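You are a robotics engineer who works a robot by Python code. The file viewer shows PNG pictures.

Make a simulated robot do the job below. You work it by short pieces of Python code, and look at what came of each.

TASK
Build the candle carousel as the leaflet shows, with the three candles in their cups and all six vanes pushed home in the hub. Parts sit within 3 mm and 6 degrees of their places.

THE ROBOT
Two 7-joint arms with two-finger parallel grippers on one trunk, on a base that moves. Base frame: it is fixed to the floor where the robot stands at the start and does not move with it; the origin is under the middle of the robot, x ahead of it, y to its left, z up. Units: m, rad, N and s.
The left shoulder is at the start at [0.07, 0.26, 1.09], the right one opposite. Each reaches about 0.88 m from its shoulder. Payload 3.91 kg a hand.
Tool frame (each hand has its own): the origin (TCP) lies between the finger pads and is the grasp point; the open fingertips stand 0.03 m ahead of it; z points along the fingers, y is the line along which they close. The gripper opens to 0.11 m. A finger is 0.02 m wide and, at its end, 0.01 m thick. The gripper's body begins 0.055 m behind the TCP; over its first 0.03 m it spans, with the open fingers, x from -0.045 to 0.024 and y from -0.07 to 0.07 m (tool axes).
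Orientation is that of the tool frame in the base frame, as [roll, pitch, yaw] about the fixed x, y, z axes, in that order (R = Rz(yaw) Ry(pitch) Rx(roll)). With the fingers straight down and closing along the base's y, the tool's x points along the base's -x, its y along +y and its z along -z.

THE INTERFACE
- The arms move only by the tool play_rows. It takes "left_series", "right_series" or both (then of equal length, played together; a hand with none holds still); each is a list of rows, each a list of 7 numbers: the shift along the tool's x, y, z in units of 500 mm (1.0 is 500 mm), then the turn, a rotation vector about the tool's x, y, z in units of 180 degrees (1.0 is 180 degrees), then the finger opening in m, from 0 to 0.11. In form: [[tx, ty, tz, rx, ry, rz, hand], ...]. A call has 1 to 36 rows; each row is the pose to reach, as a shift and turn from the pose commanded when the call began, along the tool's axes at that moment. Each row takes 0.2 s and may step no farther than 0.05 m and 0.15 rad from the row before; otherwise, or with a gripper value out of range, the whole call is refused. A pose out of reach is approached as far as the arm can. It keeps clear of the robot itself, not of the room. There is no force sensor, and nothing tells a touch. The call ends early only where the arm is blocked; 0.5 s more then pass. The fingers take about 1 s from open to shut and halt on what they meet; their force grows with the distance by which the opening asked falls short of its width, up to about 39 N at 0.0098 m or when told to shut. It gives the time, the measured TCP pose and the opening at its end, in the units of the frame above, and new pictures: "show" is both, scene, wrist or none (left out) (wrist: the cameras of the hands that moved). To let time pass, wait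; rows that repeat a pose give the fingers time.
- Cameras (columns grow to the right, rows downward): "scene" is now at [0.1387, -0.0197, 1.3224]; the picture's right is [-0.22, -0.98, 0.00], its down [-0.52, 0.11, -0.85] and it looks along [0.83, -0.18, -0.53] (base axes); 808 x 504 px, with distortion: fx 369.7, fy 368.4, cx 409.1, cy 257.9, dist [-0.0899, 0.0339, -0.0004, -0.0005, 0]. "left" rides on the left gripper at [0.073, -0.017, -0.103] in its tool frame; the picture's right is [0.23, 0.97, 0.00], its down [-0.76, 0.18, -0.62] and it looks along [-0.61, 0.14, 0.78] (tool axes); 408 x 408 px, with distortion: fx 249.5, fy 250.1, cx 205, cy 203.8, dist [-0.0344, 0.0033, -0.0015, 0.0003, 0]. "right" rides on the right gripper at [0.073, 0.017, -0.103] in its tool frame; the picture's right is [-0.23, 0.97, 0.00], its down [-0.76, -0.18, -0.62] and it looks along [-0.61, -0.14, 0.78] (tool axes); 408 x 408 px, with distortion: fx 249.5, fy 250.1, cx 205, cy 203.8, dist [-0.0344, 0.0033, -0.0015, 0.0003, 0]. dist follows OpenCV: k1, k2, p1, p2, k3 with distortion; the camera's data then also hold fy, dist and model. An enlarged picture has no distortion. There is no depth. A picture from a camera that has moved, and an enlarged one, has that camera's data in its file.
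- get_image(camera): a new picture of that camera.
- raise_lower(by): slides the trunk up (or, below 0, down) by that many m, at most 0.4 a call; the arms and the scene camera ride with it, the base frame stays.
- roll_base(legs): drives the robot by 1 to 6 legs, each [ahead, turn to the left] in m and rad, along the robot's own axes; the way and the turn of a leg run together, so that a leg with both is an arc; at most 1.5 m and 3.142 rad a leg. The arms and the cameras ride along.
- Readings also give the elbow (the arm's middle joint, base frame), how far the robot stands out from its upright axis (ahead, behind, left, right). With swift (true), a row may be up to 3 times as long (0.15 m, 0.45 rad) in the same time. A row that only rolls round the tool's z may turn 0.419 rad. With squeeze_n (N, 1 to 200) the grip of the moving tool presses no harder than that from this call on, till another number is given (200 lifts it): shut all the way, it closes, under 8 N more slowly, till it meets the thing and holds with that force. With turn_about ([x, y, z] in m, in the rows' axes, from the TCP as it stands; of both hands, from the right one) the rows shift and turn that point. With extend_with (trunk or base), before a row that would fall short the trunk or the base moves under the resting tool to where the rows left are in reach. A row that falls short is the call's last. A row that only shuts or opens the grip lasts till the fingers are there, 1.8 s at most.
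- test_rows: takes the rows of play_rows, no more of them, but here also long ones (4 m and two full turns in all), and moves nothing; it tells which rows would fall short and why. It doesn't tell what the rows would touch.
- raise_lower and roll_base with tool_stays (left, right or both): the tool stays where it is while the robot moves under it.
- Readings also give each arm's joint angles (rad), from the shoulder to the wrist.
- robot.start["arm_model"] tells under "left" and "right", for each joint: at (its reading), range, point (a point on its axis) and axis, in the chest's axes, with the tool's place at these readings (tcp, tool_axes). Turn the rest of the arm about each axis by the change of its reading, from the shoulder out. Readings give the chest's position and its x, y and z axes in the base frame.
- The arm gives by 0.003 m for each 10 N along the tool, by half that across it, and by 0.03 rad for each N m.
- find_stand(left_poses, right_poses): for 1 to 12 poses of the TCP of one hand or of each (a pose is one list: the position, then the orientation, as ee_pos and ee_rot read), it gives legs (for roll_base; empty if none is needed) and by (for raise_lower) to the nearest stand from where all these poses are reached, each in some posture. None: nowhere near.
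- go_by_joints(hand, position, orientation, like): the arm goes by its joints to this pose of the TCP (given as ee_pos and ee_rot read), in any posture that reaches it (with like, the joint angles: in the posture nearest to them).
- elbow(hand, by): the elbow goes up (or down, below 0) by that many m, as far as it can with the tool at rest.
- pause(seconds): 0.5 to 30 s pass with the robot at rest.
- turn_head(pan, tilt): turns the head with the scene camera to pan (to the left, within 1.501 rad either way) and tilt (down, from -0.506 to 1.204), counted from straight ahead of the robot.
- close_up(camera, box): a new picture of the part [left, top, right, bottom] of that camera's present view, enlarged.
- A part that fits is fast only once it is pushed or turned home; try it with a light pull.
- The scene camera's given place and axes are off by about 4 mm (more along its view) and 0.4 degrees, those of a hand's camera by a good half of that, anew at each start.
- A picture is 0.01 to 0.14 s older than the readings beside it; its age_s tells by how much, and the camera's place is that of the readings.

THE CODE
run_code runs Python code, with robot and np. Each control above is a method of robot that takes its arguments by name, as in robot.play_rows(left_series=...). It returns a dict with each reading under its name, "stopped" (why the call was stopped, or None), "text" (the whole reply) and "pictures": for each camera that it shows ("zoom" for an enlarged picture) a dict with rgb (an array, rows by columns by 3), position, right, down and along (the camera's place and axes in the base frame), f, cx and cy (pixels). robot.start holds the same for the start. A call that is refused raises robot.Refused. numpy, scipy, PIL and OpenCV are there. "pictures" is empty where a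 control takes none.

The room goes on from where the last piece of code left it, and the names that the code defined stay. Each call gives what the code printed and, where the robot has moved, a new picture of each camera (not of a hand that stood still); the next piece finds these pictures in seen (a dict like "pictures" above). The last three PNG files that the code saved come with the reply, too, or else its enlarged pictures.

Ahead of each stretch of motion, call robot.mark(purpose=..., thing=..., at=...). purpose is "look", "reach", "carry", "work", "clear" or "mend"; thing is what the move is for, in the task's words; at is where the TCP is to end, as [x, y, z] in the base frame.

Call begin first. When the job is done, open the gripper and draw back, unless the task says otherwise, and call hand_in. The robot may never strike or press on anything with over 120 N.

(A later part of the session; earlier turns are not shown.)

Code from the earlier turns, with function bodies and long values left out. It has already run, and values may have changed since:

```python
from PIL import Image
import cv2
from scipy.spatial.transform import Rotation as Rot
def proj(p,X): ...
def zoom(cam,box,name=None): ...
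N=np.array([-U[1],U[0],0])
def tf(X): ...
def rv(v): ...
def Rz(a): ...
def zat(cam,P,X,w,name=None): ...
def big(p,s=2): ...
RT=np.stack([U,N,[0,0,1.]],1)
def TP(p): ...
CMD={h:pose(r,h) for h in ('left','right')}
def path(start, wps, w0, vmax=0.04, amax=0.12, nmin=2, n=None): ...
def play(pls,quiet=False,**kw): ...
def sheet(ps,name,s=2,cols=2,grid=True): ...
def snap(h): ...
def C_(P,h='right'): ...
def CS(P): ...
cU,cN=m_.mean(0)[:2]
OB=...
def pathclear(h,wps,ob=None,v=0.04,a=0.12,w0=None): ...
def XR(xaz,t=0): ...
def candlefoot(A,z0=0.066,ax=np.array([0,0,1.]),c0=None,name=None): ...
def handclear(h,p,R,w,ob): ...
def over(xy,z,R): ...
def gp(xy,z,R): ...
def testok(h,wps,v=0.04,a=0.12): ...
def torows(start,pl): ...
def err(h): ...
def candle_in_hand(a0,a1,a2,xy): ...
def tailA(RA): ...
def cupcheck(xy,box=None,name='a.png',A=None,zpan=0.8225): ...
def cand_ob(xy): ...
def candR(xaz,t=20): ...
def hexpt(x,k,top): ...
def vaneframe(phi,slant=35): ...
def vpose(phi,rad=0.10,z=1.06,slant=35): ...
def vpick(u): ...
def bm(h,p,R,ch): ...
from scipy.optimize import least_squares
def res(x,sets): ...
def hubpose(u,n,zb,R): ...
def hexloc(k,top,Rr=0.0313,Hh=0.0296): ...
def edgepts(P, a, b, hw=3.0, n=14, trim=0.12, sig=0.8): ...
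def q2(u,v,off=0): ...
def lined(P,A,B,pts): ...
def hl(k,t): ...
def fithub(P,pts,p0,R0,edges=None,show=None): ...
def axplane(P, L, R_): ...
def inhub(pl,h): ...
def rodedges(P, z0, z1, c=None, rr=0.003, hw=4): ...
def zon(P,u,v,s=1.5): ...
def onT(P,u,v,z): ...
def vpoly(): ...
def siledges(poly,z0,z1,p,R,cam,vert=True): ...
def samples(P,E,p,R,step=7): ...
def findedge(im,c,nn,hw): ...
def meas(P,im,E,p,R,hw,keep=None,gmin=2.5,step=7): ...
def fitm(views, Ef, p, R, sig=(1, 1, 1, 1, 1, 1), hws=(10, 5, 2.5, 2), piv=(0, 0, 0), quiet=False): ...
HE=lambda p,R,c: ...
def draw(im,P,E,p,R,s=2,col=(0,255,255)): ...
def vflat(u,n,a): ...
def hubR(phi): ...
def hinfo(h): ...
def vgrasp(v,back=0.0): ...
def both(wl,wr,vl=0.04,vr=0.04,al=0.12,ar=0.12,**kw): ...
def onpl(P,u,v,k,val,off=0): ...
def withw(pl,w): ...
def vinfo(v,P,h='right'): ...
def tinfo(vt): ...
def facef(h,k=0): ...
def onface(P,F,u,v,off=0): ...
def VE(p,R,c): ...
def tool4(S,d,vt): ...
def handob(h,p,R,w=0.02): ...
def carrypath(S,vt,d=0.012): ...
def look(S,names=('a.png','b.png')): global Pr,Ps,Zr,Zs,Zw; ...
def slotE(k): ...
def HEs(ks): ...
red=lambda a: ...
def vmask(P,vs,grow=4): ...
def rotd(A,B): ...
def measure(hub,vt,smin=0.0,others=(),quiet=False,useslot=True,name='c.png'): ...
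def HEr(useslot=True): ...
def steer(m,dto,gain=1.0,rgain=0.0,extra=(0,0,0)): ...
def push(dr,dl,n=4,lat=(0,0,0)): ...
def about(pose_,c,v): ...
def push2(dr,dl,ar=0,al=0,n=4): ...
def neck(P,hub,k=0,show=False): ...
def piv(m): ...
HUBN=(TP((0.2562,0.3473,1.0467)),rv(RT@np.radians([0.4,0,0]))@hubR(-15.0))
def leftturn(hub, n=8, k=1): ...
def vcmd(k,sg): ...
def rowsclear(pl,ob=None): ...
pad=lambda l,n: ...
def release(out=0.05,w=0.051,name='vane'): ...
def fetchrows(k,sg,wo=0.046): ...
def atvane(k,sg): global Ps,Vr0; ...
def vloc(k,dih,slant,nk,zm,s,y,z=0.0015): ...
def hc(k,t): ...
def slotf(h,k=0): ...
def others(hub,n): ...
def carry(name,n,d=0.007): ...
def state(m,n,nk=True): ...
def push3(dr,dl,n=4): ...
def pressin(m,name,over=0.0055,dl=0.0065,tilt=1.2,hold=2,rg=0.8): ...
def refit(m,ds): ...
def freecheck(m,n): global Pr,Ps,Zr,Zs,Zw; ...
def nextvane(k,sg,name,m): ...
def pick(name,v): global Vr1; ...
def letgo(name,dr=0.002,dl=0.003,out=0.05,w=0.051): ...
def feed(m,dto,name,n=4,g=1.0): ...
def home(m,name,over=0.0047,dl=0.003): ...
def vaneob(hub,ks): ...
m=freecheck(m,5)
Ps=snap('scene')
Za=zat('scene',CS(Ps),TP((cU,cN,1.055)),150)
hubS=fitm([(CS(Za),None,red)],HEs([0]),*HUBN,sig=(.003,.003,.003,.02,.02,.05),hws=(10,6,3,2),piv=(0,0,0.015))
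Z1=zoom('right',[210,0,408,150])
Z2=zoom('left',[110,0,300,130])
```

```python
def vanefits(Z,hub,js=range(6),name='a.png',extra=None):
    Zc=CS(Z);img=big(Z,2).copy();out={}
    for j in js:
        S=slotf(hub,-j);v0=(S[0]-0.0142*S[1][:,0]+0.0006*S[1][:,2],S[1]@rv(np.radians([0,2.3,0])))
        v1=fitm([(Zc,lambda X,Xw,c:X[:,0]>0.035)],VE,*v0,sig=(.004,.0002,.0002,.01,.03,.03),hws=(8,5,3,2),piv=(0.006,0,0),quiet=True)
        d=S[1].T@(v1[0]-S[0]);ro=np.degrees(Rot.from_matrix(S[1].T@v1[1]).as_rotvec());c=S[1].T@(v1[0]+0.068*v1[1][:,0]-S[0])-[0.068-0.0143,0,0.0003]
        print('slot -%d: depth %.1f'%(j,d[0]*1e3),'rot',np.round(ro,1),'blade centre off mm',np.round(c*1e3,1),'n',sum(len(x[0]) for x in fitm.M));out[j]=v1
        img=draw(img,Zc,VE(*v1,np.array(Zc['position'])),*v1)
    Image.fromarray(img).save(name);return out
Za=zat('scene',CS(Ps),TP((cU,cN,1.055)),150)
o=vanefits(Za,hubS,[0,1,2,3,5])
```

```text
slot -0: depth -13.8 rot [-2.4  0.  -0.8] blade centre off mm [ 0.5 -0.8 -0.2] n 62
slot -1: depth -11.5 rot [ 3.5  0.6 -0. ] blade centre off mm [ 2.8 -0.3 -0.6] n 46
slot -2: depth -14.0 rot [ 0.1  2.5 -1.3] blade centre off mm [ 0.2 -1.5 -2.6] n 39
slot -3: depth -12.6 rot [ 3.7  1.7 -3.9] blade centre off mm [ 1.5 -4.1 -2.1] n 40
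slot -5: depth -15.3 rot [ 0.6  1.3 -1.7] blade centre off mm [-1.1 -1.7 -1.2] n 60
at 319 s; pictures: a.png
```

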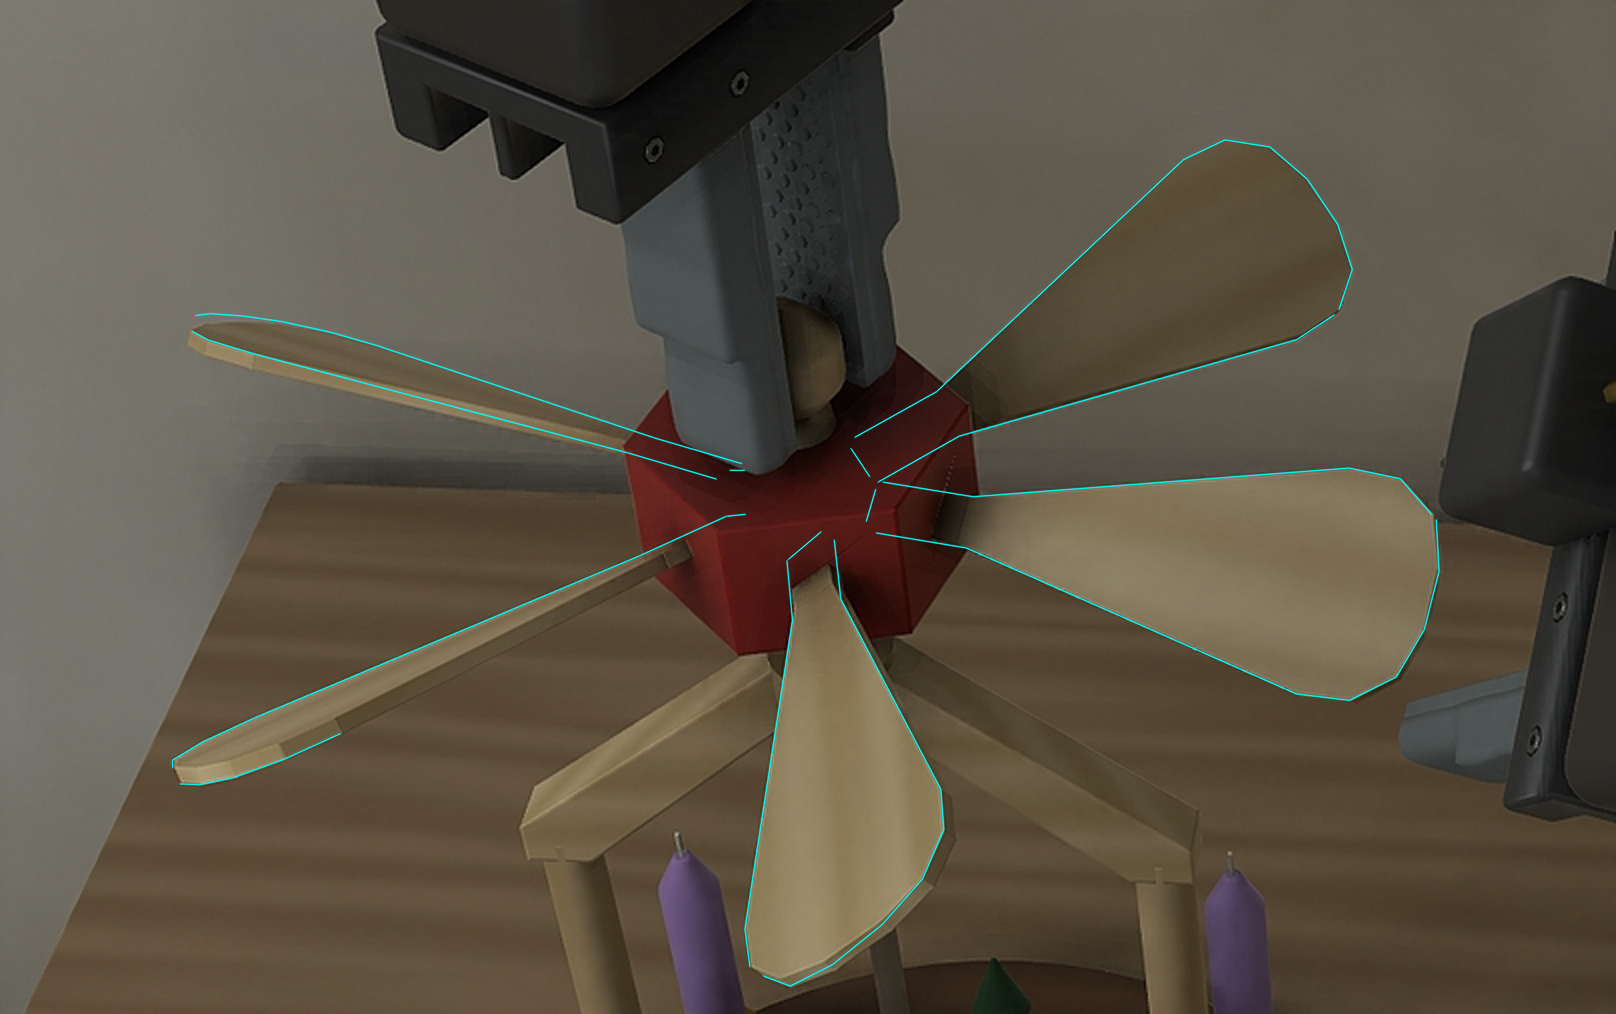

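```python
Zl=zoom('left',[120,70,290,240]);Zl0=snap('left')
print({k:(np.shape(v_) if k=='rgb' else v_) for k,v_ in Zl.items()})
hubL=fitm([(C_(Zl),None,red)],HEs([0]),*hubS,sig=(.004,.004,.004,.02,.02,.03),hws=(16,10,6,3,2),piv=(0,0,0.015));print(hinfo(hubL))
im=draw(big(Zl,2).copy(),C_(Zl),HEs([0])(*hubL,np.array(C_(Zl)['position'])),*hubL)
Image.fromarray(np.hstack([im,big(Zl,2)])).save('a.png')
for k in (0,1,-1,2,-2):
    print(k,end=' ');neck(C_(Zl),hubL,k)
Zs=zat('scene',CS(Ps),TP((cU,cN,1.06)),68)
hubS=fitm([(CS(Zs),None,red)],HEs([0]),*hubS,sig=(.003,.003,.003,.02,.02,.05),hws=(10,6,3,2),piv=(0,0,0.015));print(hinfo(hubS))
for k in (0,-1,-2):
    print(k,end=' ');neck(CS(Zs),hubS,k)
Image.fromarray(big(Zs,2)).save('b.png')
```

```text
{'position': array([ 0.9985, -0.0639,  1.2103]), 'right': array([-0.7723, -0.6351, -0.016 ]), 'down': array([-0.4924,  0.5824,  0.6468]), 'along': array([-0.4016,  0.5074, -0.7624]), 'f': 591.5, 'cx': 204.0, 'cy': 320.9, 'age_s': 0.101, 'rgb': (408, 408, 3)}
  fit n=43 inl=26 mad=0.40 moved [-2.1 -3.9  5.5] [ 1.  -3.8 -0.3]
[0.26   0.3486 1.0517] phi -15.5 lean [ 4.4 -2.7]
0   NECK: seam at 4.20 mm (contrast 0.122), red ends at 0.65 -> shows 3.55
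1   NECK: seam at 2.50 mm (contrast 0.114), red ends at 1.05 -> shows 1.45
-1   NECK: seam at 2.00 mm (contrast 0.099), red ends at 0.55 -> shows 1.45
2   NECK: seam at 11.20 mm (contrast 0.032), red ends at -2.00 -> shows 13.20
-2   NECK: seam at 18.05 mm (contrast 0.157), red ends at -2.00 -> shows 20.05
  fit n=115 inl=114 mad=0.11 moved [-0.6  0.2  0.5] [-0.  -0.1  0.1]
[0.2568 0.3463 1.0467] phi -15.2 lean [ 1.1 -0.7]
0   NECK: seam at 5.35 mm (contrast 0.093), red ends at 0.10 -> shows 5.25
-1   NECK: seam at 6.30 mm (contrast 0.028), red ends at -0.50 -> shows 6.80
-2   NECK: seam at 4.55 mm (contrast 0.011), red ends at -0.75 -> shows 5.30
at 319 s; pictures: a.png, b.png
```

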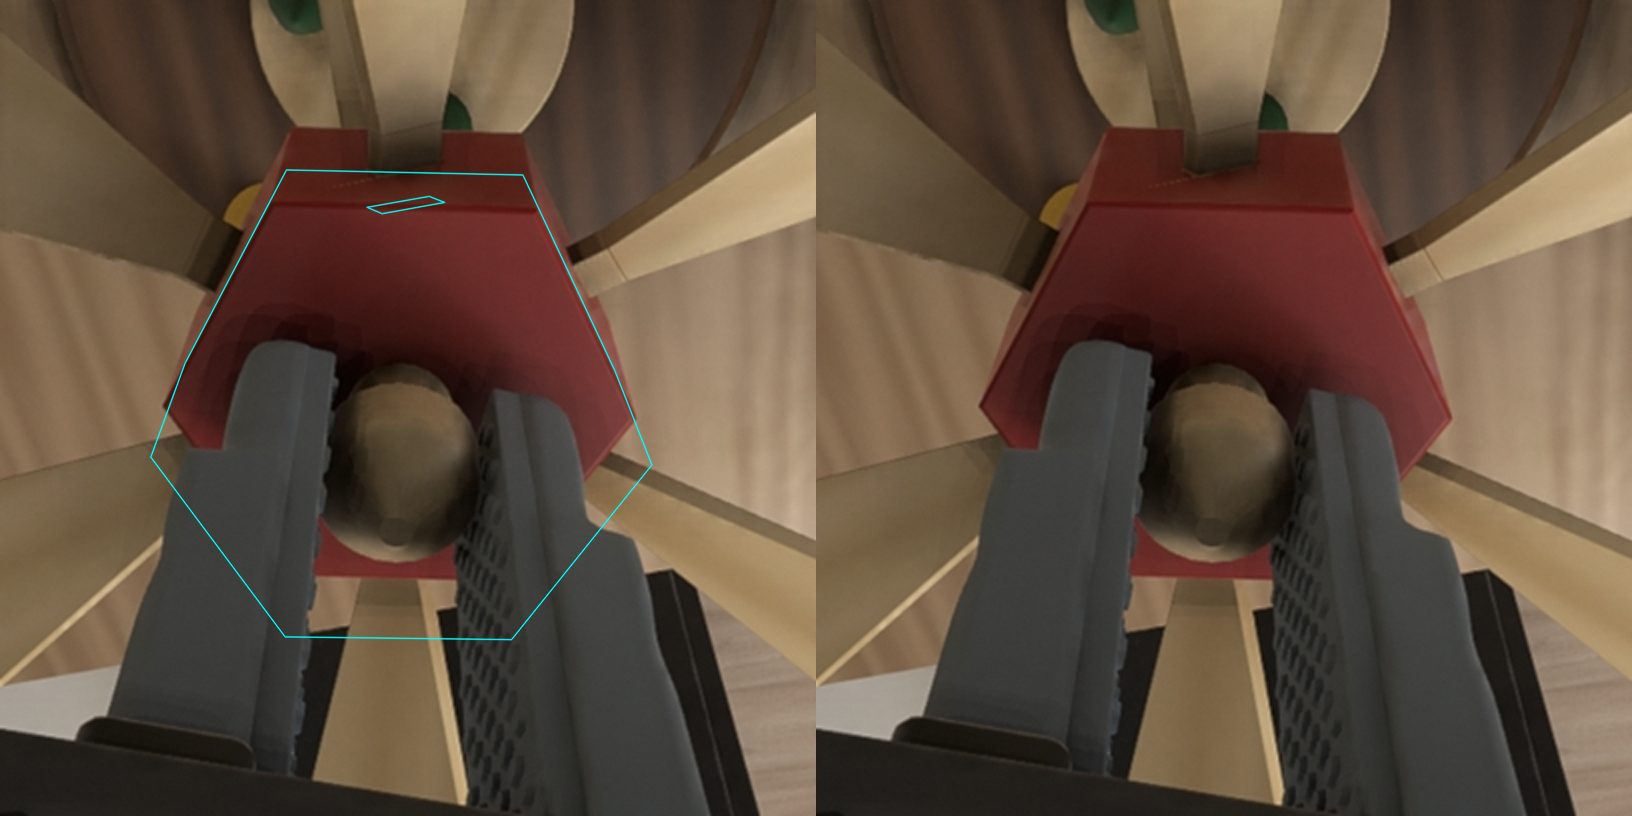

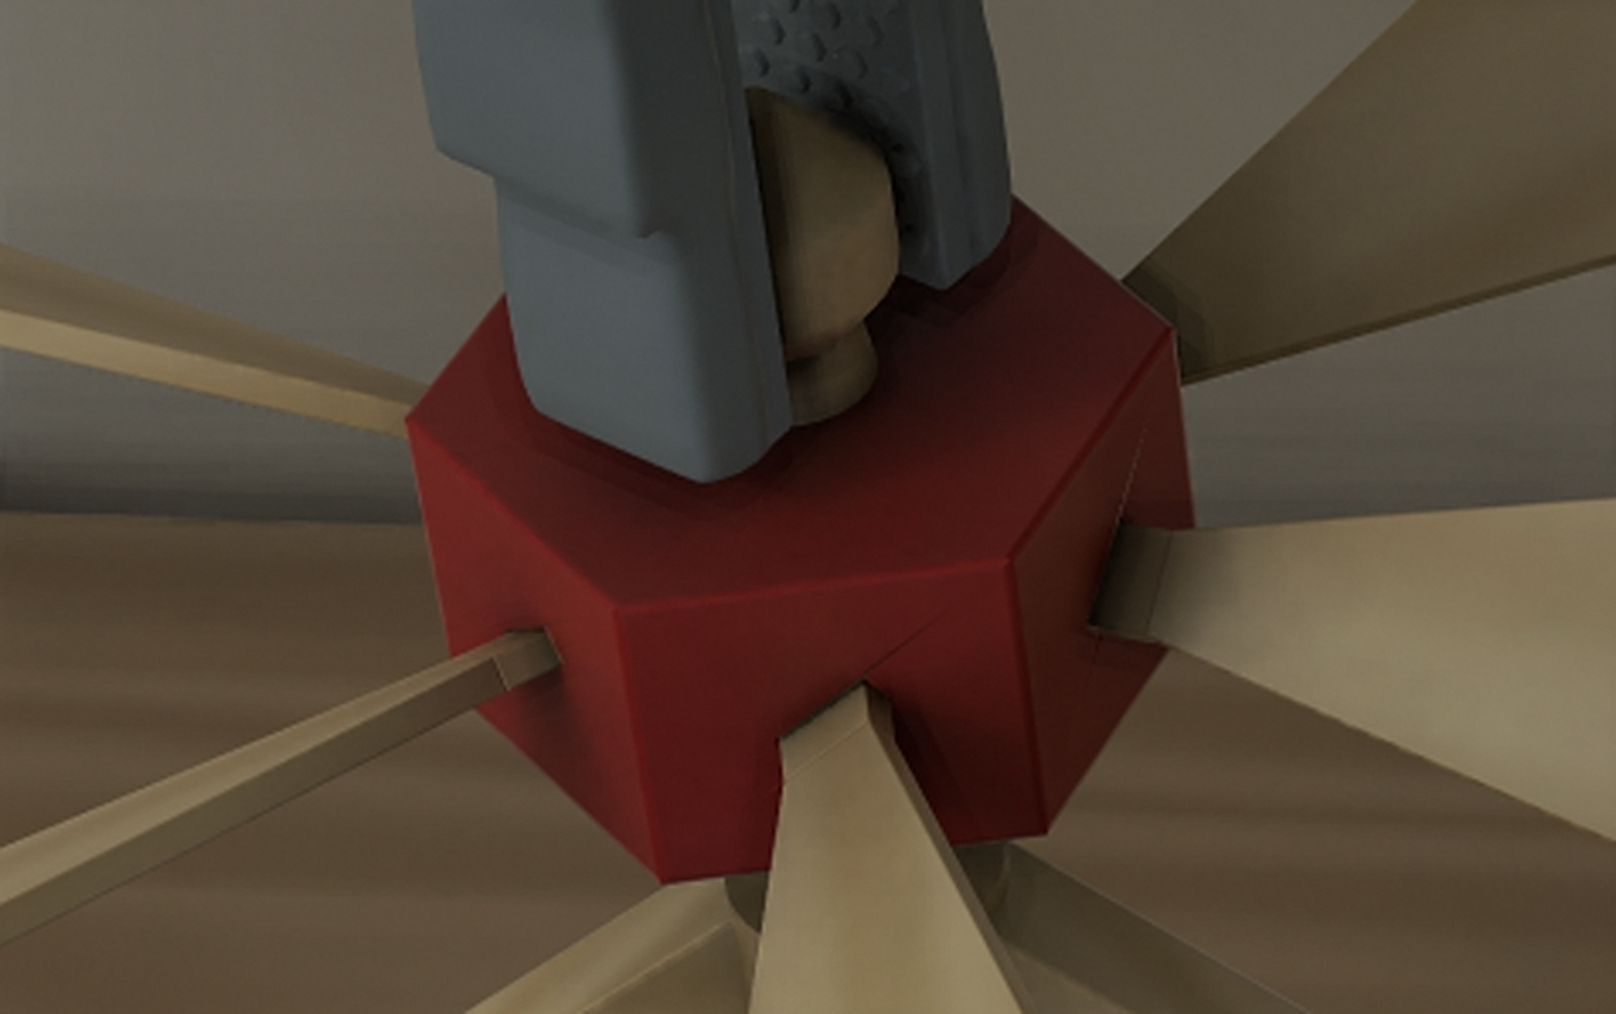

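```python
rc=0.027/np.cos(np.pi/6);cn=lambda a,z:np.array([rc*np.cos(np.radians(a)),rc*np.sin(np.radians(a)),z])
X=np.array([cn(240,.030),cn(180,.030),cn(300,.030),cn(120,.030),cn(240,0),cn(180,0)]);U=np.array([(271,207),(538,211),(163,405),(636,418),(291,127),(522,132)])/2.-0.25
def pnp(P,X,U,h):
    f=lambda x:(proj(P,h[0]+x[:3]+X@(h[1]@rv(x[3:])).T)-U).ravel();s=least_squares(f,np.zeros(6));print('pnp rms',np.sqrt((s.fun**2).mean()));return h[0]+s.x[:3],h[1]@rv(s.x[3:])
hubL=pnp(Zl,X,U,hubS);print(hinfo(hubL))
def keepL(X,Xw,c): return ~((c[:,1]>215)&(((c[:,0]>85)&(c[:,0]<165))|((c[:,0]>222)&(c[:,0]<320))))
hubL=fitm([(Zl,keepL,red)],HE,*hubL,sig=(.002,.002,.002,.02,.02,.02),hws=(3,2),piv=(0,0,0.015));print(hinfo(hubL))
im=draw(big(Zl,2).copy(),Zl,HE(*hubL,np.array(Zl['position'])),*hubL)
for k in range(6):
    S=slotf(hubL,k)
    for x,col in ((0.0053,(255,255,0)),):
        for y in (-0.0075,0.0075):
            c=proj(Zl,np.array([S[0]+S[1]@[x,y,0.0017],S[0]+S[1]@[x,y*1.4,0.0017]]))*2+0.5;cv2.line(im,tuple(map(int,c[0])),tuple(map(int,c[1])),col,1)
Image.fromarray(cv2.resize(im[50:680],None,fx=2,fy=2,interpolation=cv2.INTER_CUBIC)).save('a.png')
for k in (0,1,-1,2,-2,3):
    print(k,end=' ');neck(Zl,hubL,k)
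Pl=snap('left')
```

```text
pnp rms 0.6279234758103661
Traceback (most recent call last):
  File "code210", line 5, in <module>
    hubL=pnp(Zl,X,U,hubS);print(hinfo(hubL))
                                ~~~~~^^^^^^
  File "code132", line 72, in hinfo
    def hinfo(h): n_=RT.T@h[1]@Rz(np.radians(210))[:,0];return '%s phi %.1f lean %s'%(tf(h[0]),np.degrees(np.arctan2(n_[1],n_[0])),np.round(np.degrees((RT.T@h[1][:,2])[:2]),1))
                                                                                      ~~^^^^^^
  File "code6", line 8, in tf
    def tf(X): X=np.array(X)-P0; return np.array([X@U,X@N,X[2]])
                                                  ~^~
ValueError: matmul: Input operand 1 has a mismatch in its core dimension 0, with gufunc signature (n?,k),(k,m?)->(n?,m?) (size 6 is different from 3)
at 319 s; pictures: none, as the robot has not moved
```

```python
Uc=U.copy();U=RT[:,0].copy();print(U,N,tf(HUBN[0]),TP((0.2562,0.3473,1.0467))-HUBN[0])
print(hinfo(hubL))
def keepL(X,Xw,c): return ~((c[:,1]>215)&(((c[:,0]>85)&(c[:,0]<165))|((c[:,0]>222)&(c[:,0]<320))))
hubL=fitm([(Zl,keepL,red)],HE,*hubL,sig=(.002,.002,.002,.02,.02,.02),hws=(3,2),piv=(0,0,0.015));print(hinfo(hubL))
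im=draw(big(Zl,2).copy(),Zl,HE(*hubL,np.array(Zl['position'])),*hubL)
for k in range(6):
    S=slotf(hubL,k)
    for x,col in ((0.0053,(255,255,0)),):
        for y in (-0.0065,0.0065):
            c=proj(Zl,np.array([S[0]+S[1]@[x,y,0.0015],S[0]+S[1]@[x,y*1.5,0.0015]]))*2+0.5;cv2.line(im,tuple(map(int,c[0])),tuple(map(int,c[1])),col,1)
Image.fromarray(cv2.resize(im[50:680],None,fx=2,fy=2,interpolation=cv2.INTER_CUBIC)).save('a.png')
for k in (0,1,-1,2,-2,3):
    print(k,end=' ');neck(Zl,hubL,k)
Pl=snap('left')
```

```text
[ 0.8074 -0.59    0.    ] [0.59   0.8074 0.    ] [0.2562 0.3473 1.0467] [0. 0. 0.]
[0.2597 0.3478 1.0416] phi -15.7 lean [ 0.2 -0.5]
  fit n=57 inl=54 mad=0.16 moved [ 0.1 -0.   0.2] [ 0.2 -0.3 -0.1]
[0.2595 0.3479 1.0418] phi -15.8 lean [ 0.5 -0.7]
0   NECK: seam at 20.70 mm (contrast 1.000), red ends at 0.10 -> shows 20.60
1   NECK: seam at 1.55 mm (contrast 0.187), red ends at -0.60 -> shows 2.15
-1   NECK: seam at 5.55 mm (contrast 0.093), red ends at -0.75 -> shows 6.30
2   NECK: seam at 2.85 mm (contrast 0.032), red ends at -2.00 -> shows 4.85
-2   NECK: seam at 5.65 mm (contrast 0.041), red ends at -2.00 -> shows 7.65
3   NECK: seam at 7.20 mm (contrast 0.138), red ends at -2.00 -> shows 9.20
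at 319 s; pictures: a.png
```

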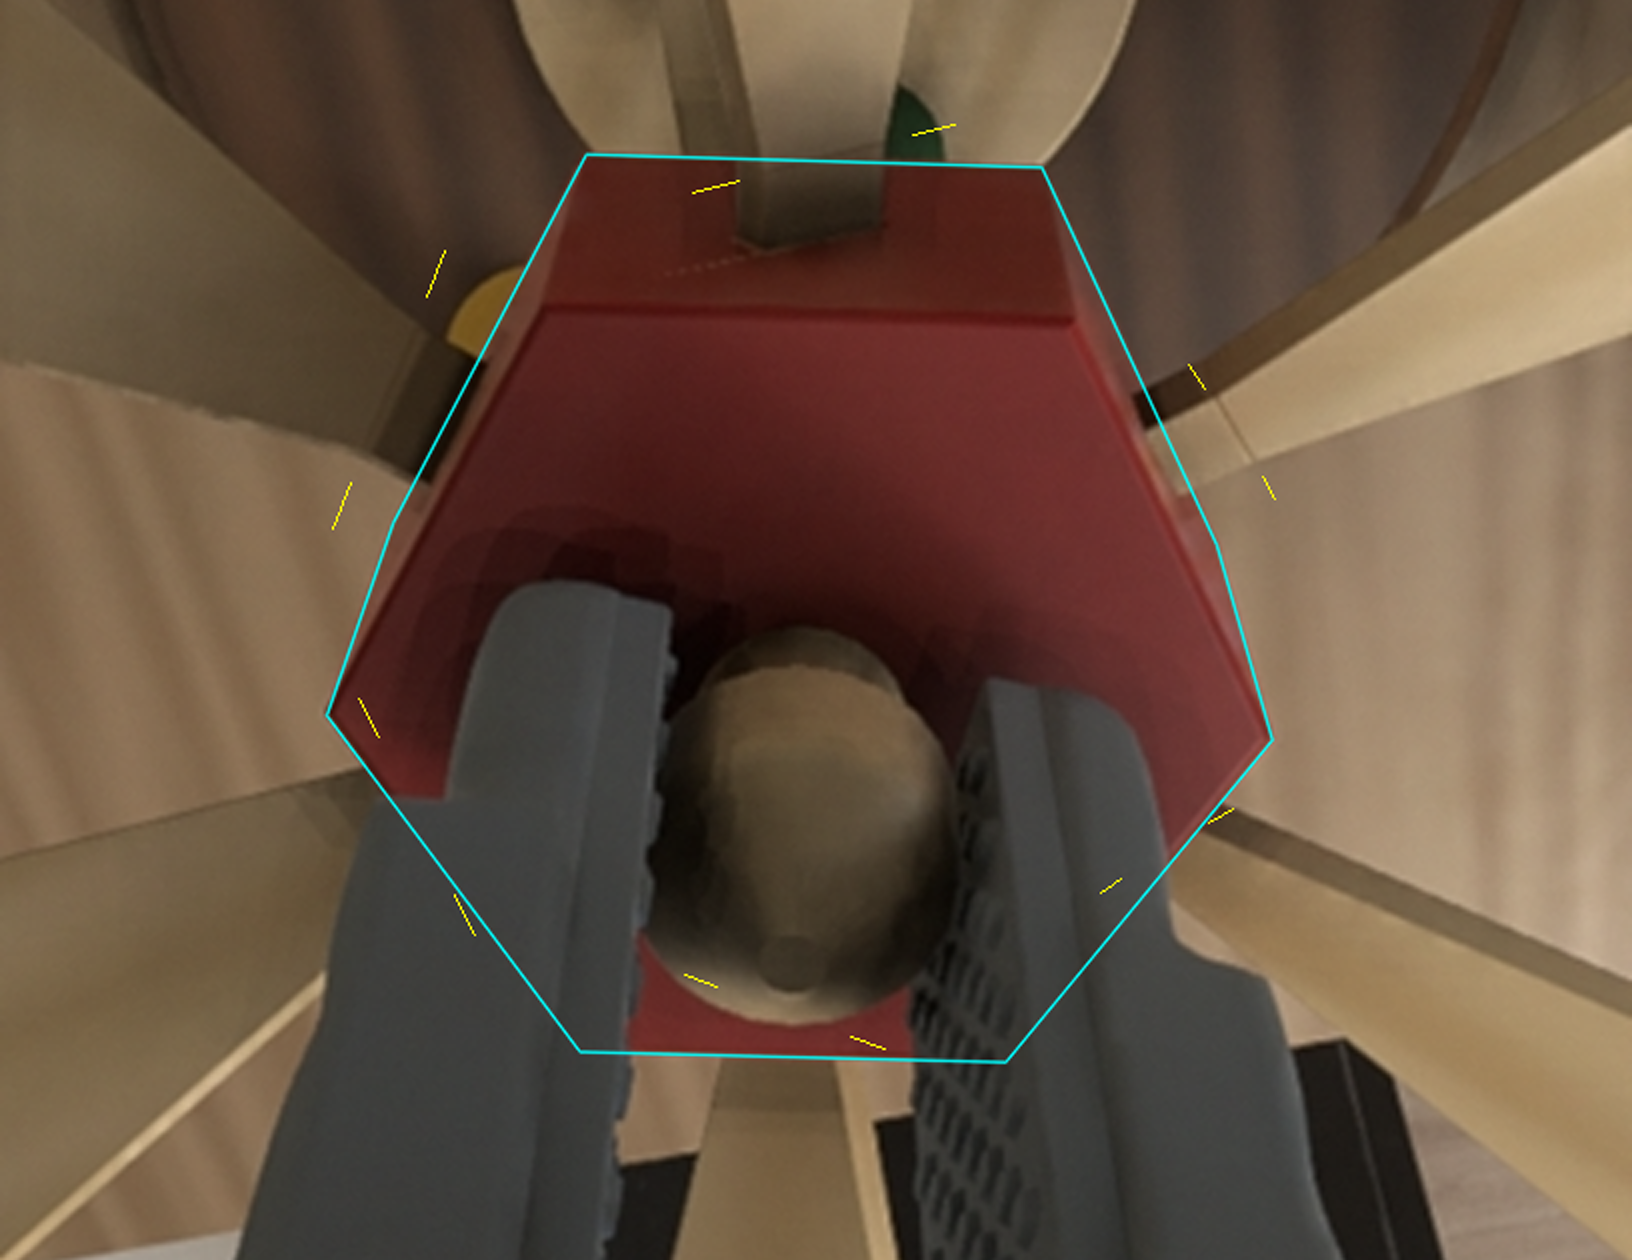

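```python
def inH(P,h):
    Q=dict(P);Q['position']=h[1].T@(np.array(P['position'])-h[0])
    for k in ('right','down','along'): Q[k]=h[1].T@np.array(P[k])
    return Q
H0=(np.zeros(3),np.eye(3))
ZL={'ul':zoom('left',[0,0,204,204]),'ur':zoom('left',[204,0,408,204]),'ml':zoom('left',[40,100,244,304]),'mr':zoom('left',[170,100,374,304]),'top':zoom('left',[102,0,306,204])}
def multi(j,views,name=None,smin=0.035):
    S=slotf(H0,-j);v0=(S[0]-0.0142*S[1][:,0]+0.0006*S[1][:,2],S[1]@rv(np.radians([0,2.3,0])))
    v1=fitm([(P,lambda X,Xw,c:X[:,0]>smin) for P in views],VE,*v0,sig=(.002,.0001,.0001,.005,.02,.03),hws=(4,3,2,2),piv=(0.006,0,0),quiet=False)
    d=S[1].T@(v1[0]-S[0]);ro=np.degrees(Rot.from_matrix(S[1].T@v1[1]).as_rotvec())
    print('slot -%d: depth %.1f'%(j,d[0]*1e3),'rot',np.round(ro,1));return v1
Zsa=inH(CS(Za),hubS);res_={}
for j,key in ((0,'top'),(5,'ul'),(1,'ur'),(2,'mr'),(4,'ml')):
    vs=[inH(ZL[key],hubL)]+([Zsa] if j!=4 else []);res_[j]=multi(j,vs)
res_[3]=multi(3,[Zsa])
img=big(Za,2).copy()
for j in res_: img=draw(img,Zsa,VE(*res_[j],Zsa['position']),*res_[j])
Image.fromarray(img).save('a.png')
ims=[]
for key,js in (('ul',[5]),('ur',[1]),('ml',[4]),('mr',[2])):
    P=inH(ZL[key],hubL);im=big(ZL[key],2).copy()
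    for j in js: im=draw(im,P,VE(*res_[j],P['position']),*res_[j])
    ims.append(im)
Image.fromarray(np.vstack([np.hstack(ims[:2]),np.hstack(ims[2:])])).save('b.png')
```

```text
fit n=89 inl=79 mad=0.07 moved [-0.4  0.   0. ] [-0.2  0.3 -0.3]
slot -0: depth -14.6 rot [-0.2  2.6 -0.3]
  fit n=134 inl=104 mad=0.24 moved [-0.5  0.  -0. ] [ 0.6 -0.1 -1.4]
slot -5: depth -14.7 rot [ 0.6  2.2 -1.4]
  fit n=124 inl=108 mad=0.20 moved [-0.5  0.  -0.3] [-0.6  0.2 -0.9]
slot -1: depth -14.7 rot [-0.6  2.5 -0.9]
  fit n=89 inl=83 mad=0.17 moved [-0.1  0.  -0.1] [-0.2  0.  -1.1]
slot -2: depth -14.3 rot [-0.2  2.3 -1. ]
  fit n=39 inl=33 mad=0.23 moved [ 1.2 -0.3  0. ] [ 0.3  1.4 -2. ]
slot -4: depth -13.0 rot [ 0.2  3.7 -2. ]
  fit n=52 inl=52 mad=0.08 moved [ 0.3  0.  -0.1] [ 0.   0.2 -2.4]
slot -3: depth -13.9 rot [-0.   2.5 -2.4]
at 319 s; pictures: a.png, b.png
```

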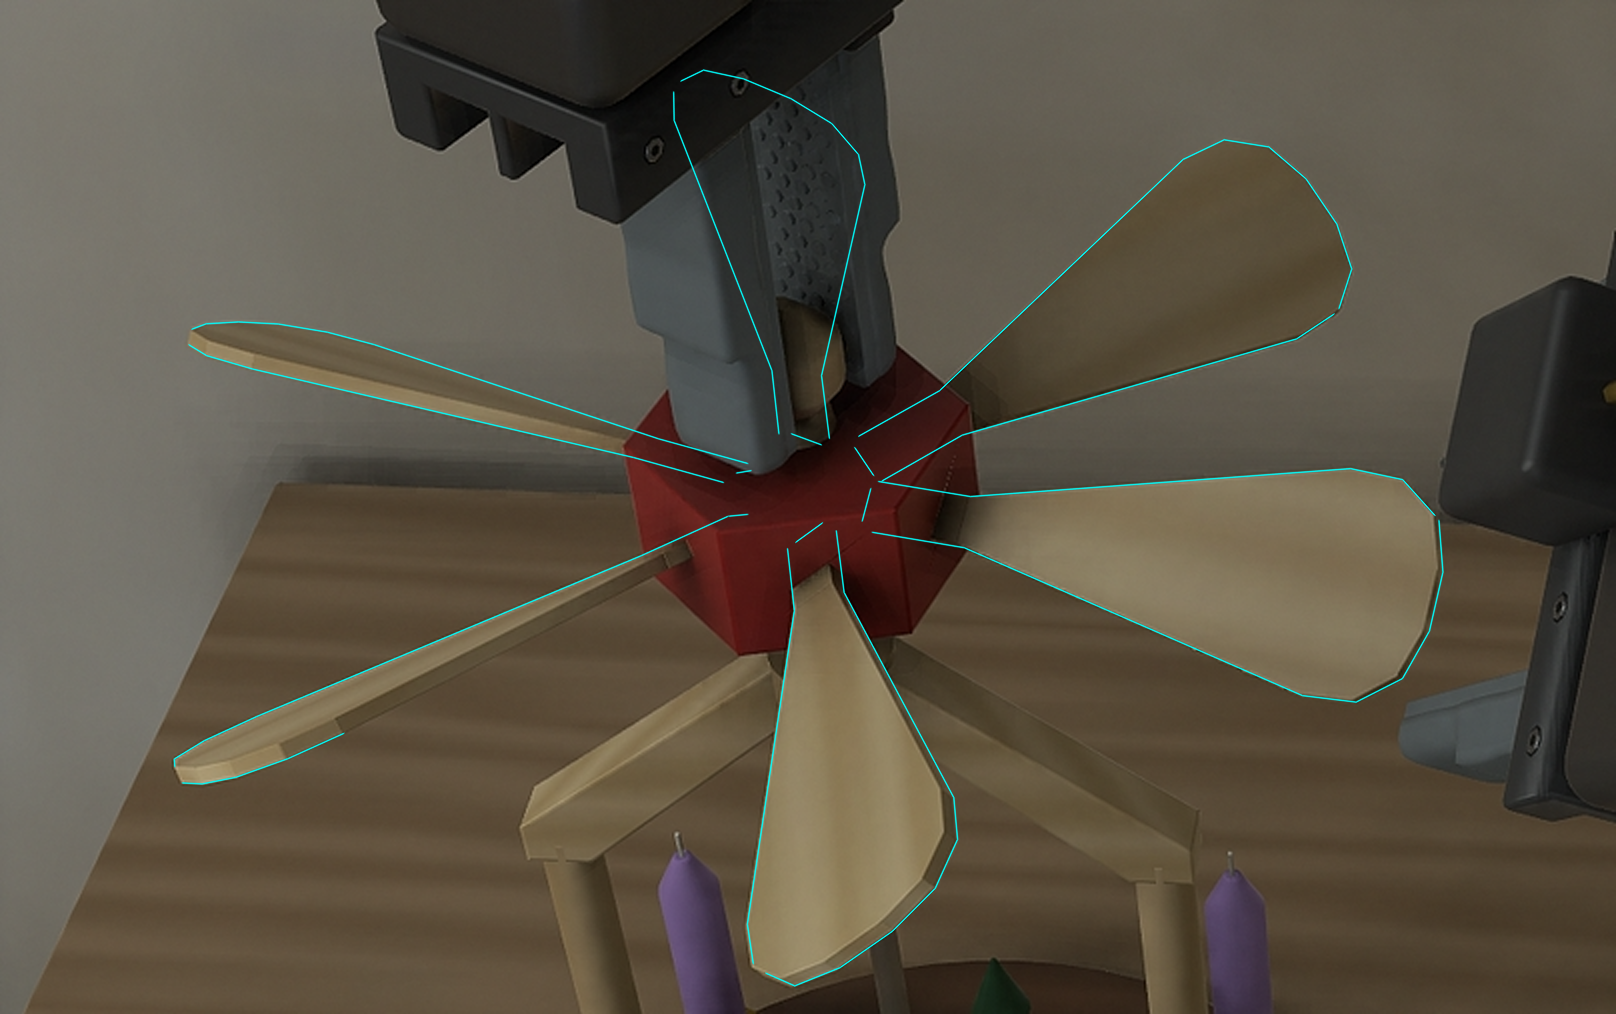

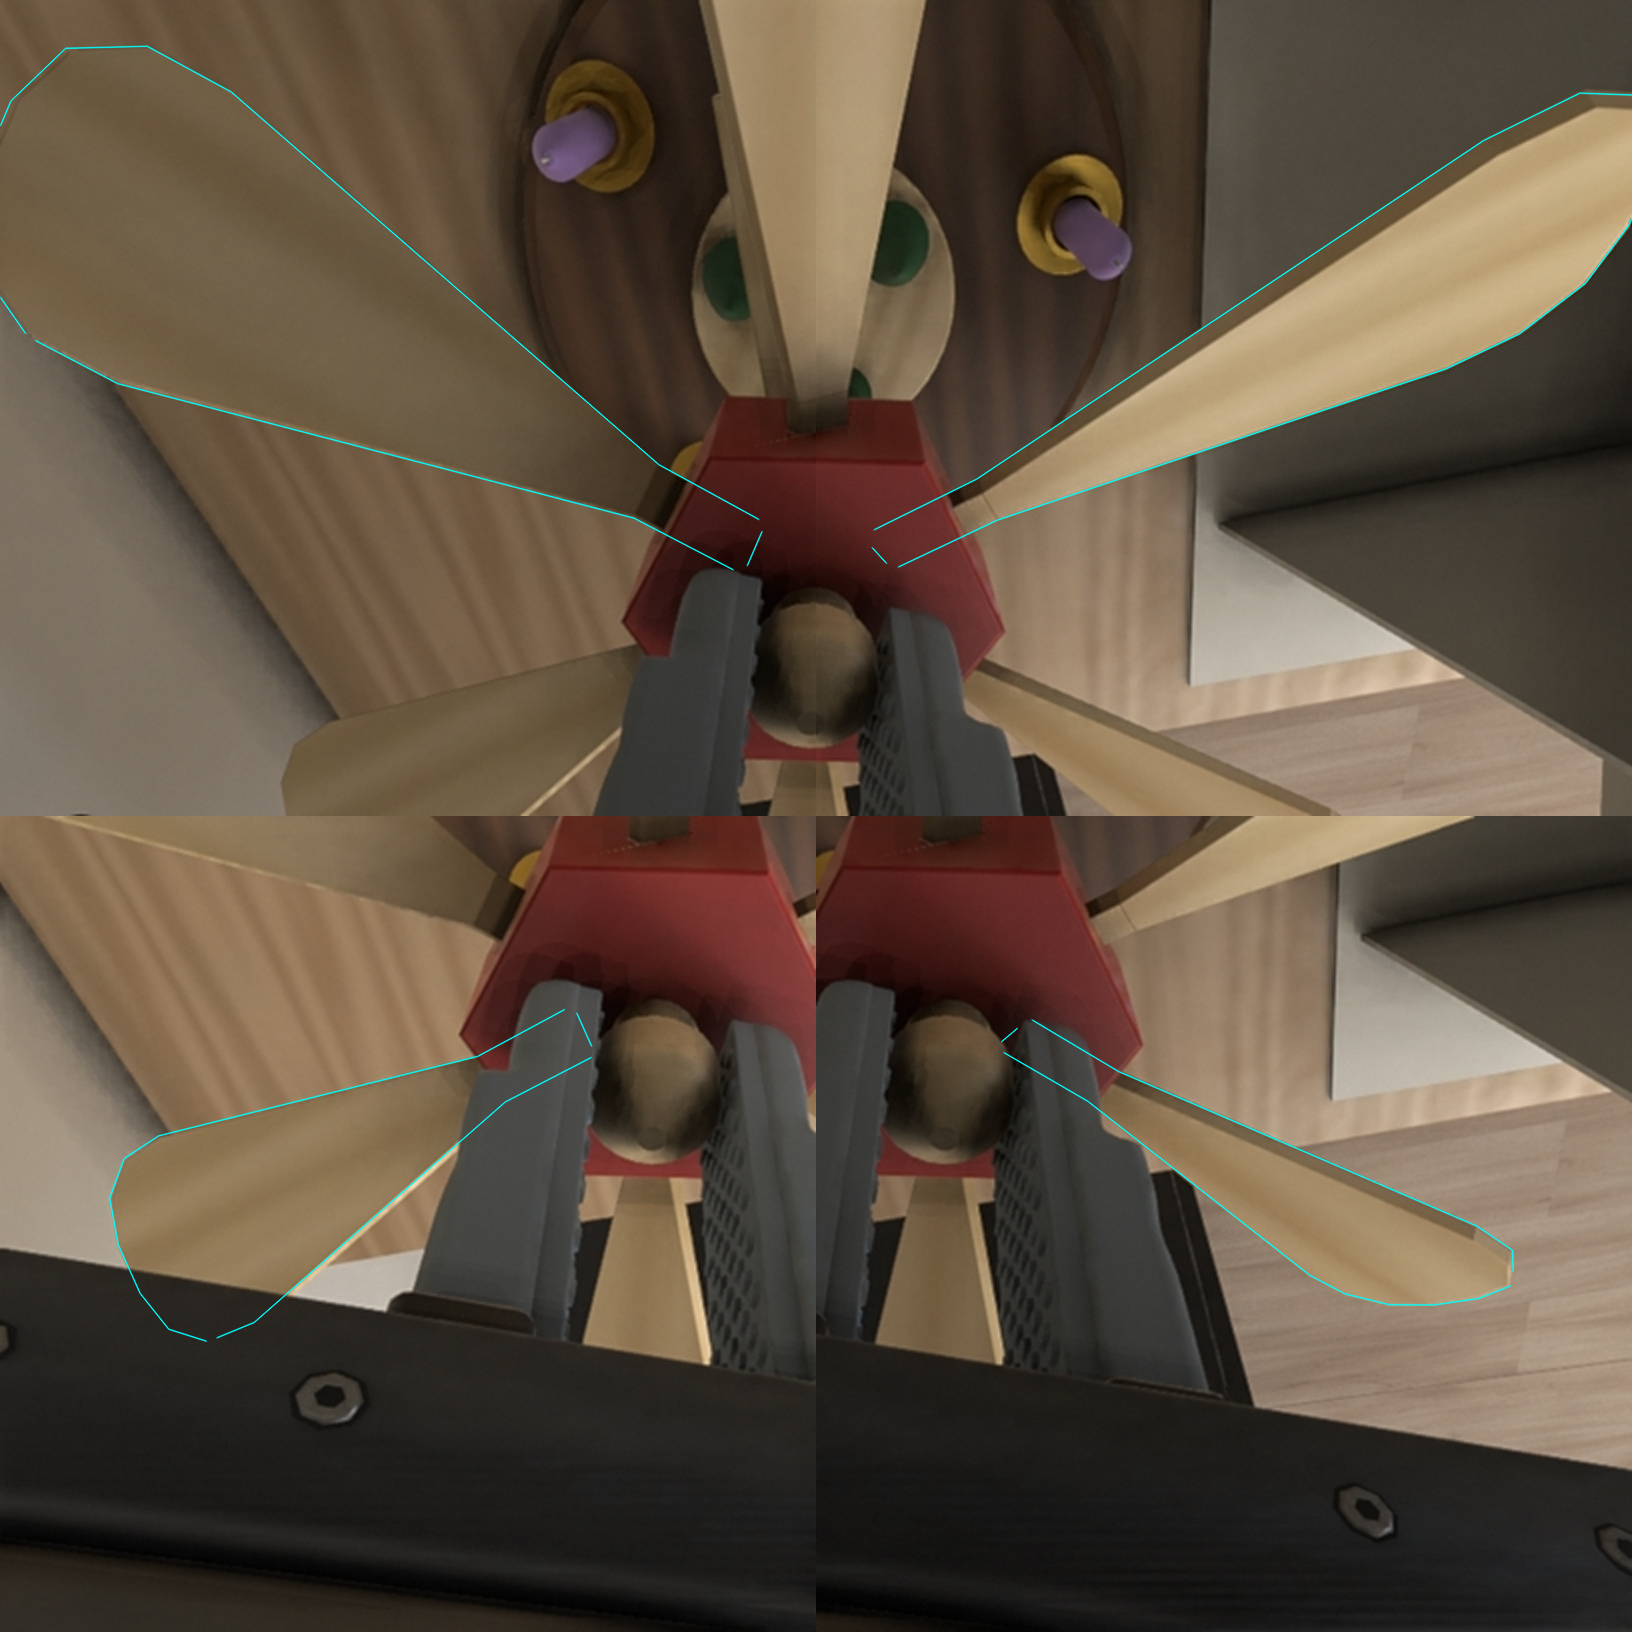

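```python
up=leftturn(hubS,n=3,k=0);pu,Ru=up[-1][:2];print(np.round((tf(pu)-tf(CMD['left'][0]))*1e3,1))
up=[(p-np.array([0,0,0.0015*(i+1)/3]),R,0.0) for i,(p,R,w) in enumerate(up)]
pd=up[-1][0]
wl=[(pu+np.array([0,0,0.05]),Ru),(pu+RT@np.array([-0.02,-0.02,0.085]),Ru@Rz(np.radians(-8))),(pu+RT@np.array([-0.13,-0.10,0.105]),Ru@Rz(np.radians(-35)))]
ll=up+[(pd,Ru,0.045)]*3+withw(path((pd,Ru),wl,0.045,0.025),0.045)
pr,Rr=CMD['right'];er=pr+RT@np.array([0.12,-0.01,0.025])
rr=withw(path((pr,Rr),[(er,Rr)],0.051,0.02),0.051)
n_=max(len(rr),len(ll));print(len(rr),len(ll))
print(robot.test_rows(right_series=torows(CMD['right'],pad(rr,n_)),left_series=torows(CMD['left'],pad(ll,n_)))['text'][:600])
rowsclear(rr)
ob2=dict(OB);ob2['vanes']=vaneob(hubS,range(6))
print(min((min(handclear('left',p,R,0.045,{'v':ob2['vanes'],'l':OB['leaflet']}).items(),key=lambda x:x[1])[::-1]+(i,)) for i,(p,R,w) in enumerate(ll)))
```

```text
[-1.8  1.3 -0. ]
9 18
every row is in reach
clear: [('leaflet/body', 47, 0), ('arch/fing', 117, 0), ('spindle/fing', 129, 0)] of 9
(np.float64(0.011227528601183877), 'v/fing', 2)
at 319 s; pictures: scene
```

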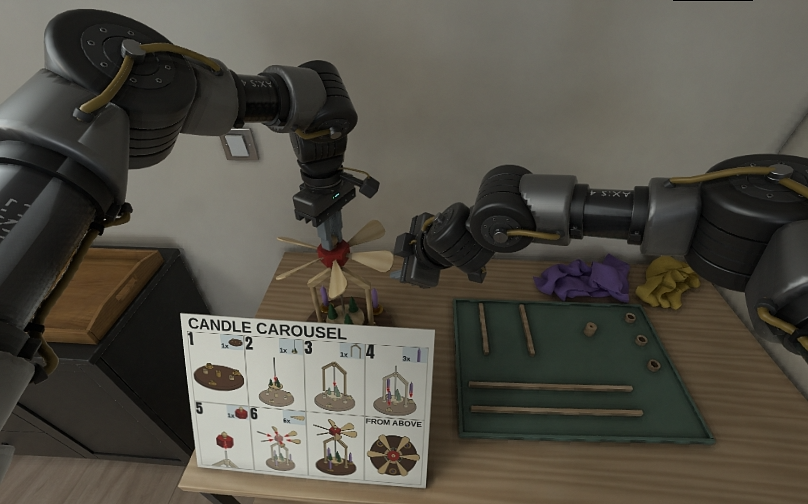

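```python
robot.mark(purpose='work',thing='hub',at=list(map(float,pd)))
r=play({'left':up})
wl=[(pu+np.array([0,0,0.055]),Ru),(pu+RT@np.array([-0.025,-0.05,0.125]),Ru)]
ll=[(pd,Ru,0.045)]*2+withw(path((pd,Ru),wl,0.045,0.02),0.045)
n_=max(len(rr),len(ll));t=robot.test_rows(right_series=torows(CMD['right'],pad(rr,n_)),left_series=torows(CMD['left'],pad(ll,n_)))['text'];print(t[:200]);assert t.startswith('every')
robot.mark(purpose='clear',thing='hub',at=list(map(float,wl[-1][0])))
r=play({'left':ll,'right':rr})
Ps=snap('scene');Za=zat('scene',CS(Ps),TP((cU,cN,1.02)),190);Image.fromarray(big(Za,2)).save('a.png')
```

```text
["left joints allow a turn about the tool's z of: [0.524, -5.76]"]
left t=319.9 tcp [0.2561 0.3463 1.1107] err mm [ 0.6 -0.9  2.1] deg [ 0.18  0.06 -0.02] w 0.0185 q [ 1.94  0.2  -2.34  1.09 -1.1   0.61 -2.62] chest z 1.3125 stopped None
every row is in reach
["left joints allow a turn about the tool's z of: [0.524, -5.585]", "right joints allow a turn about the tool's z of: [2.094, -4.363]"]
left t=322.8 tcp [0.2309 0.2963 1.2348] err mm [ 0.3 -0.9 -0.3] deg [ 0.18  0.06 -0.02] w 0.0453 q [ 2.23  0.31 -2.3   1.32 -1.25  0.7  -2.61] chest z 1.3089 stopped None
right t=322.8 tcp [0.5191 0.2875 1.1174] err mm [ 1.5  1.3 -1.7] deg [-0.16  0.24 -0.12] w 0.0512 q [ 1.74  0.39 -1.86  1.73 -0.64 -0.3   1.15] chest z 1.3089 stopped None
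at 323 s; pictures: scene, right, left, a.png
```

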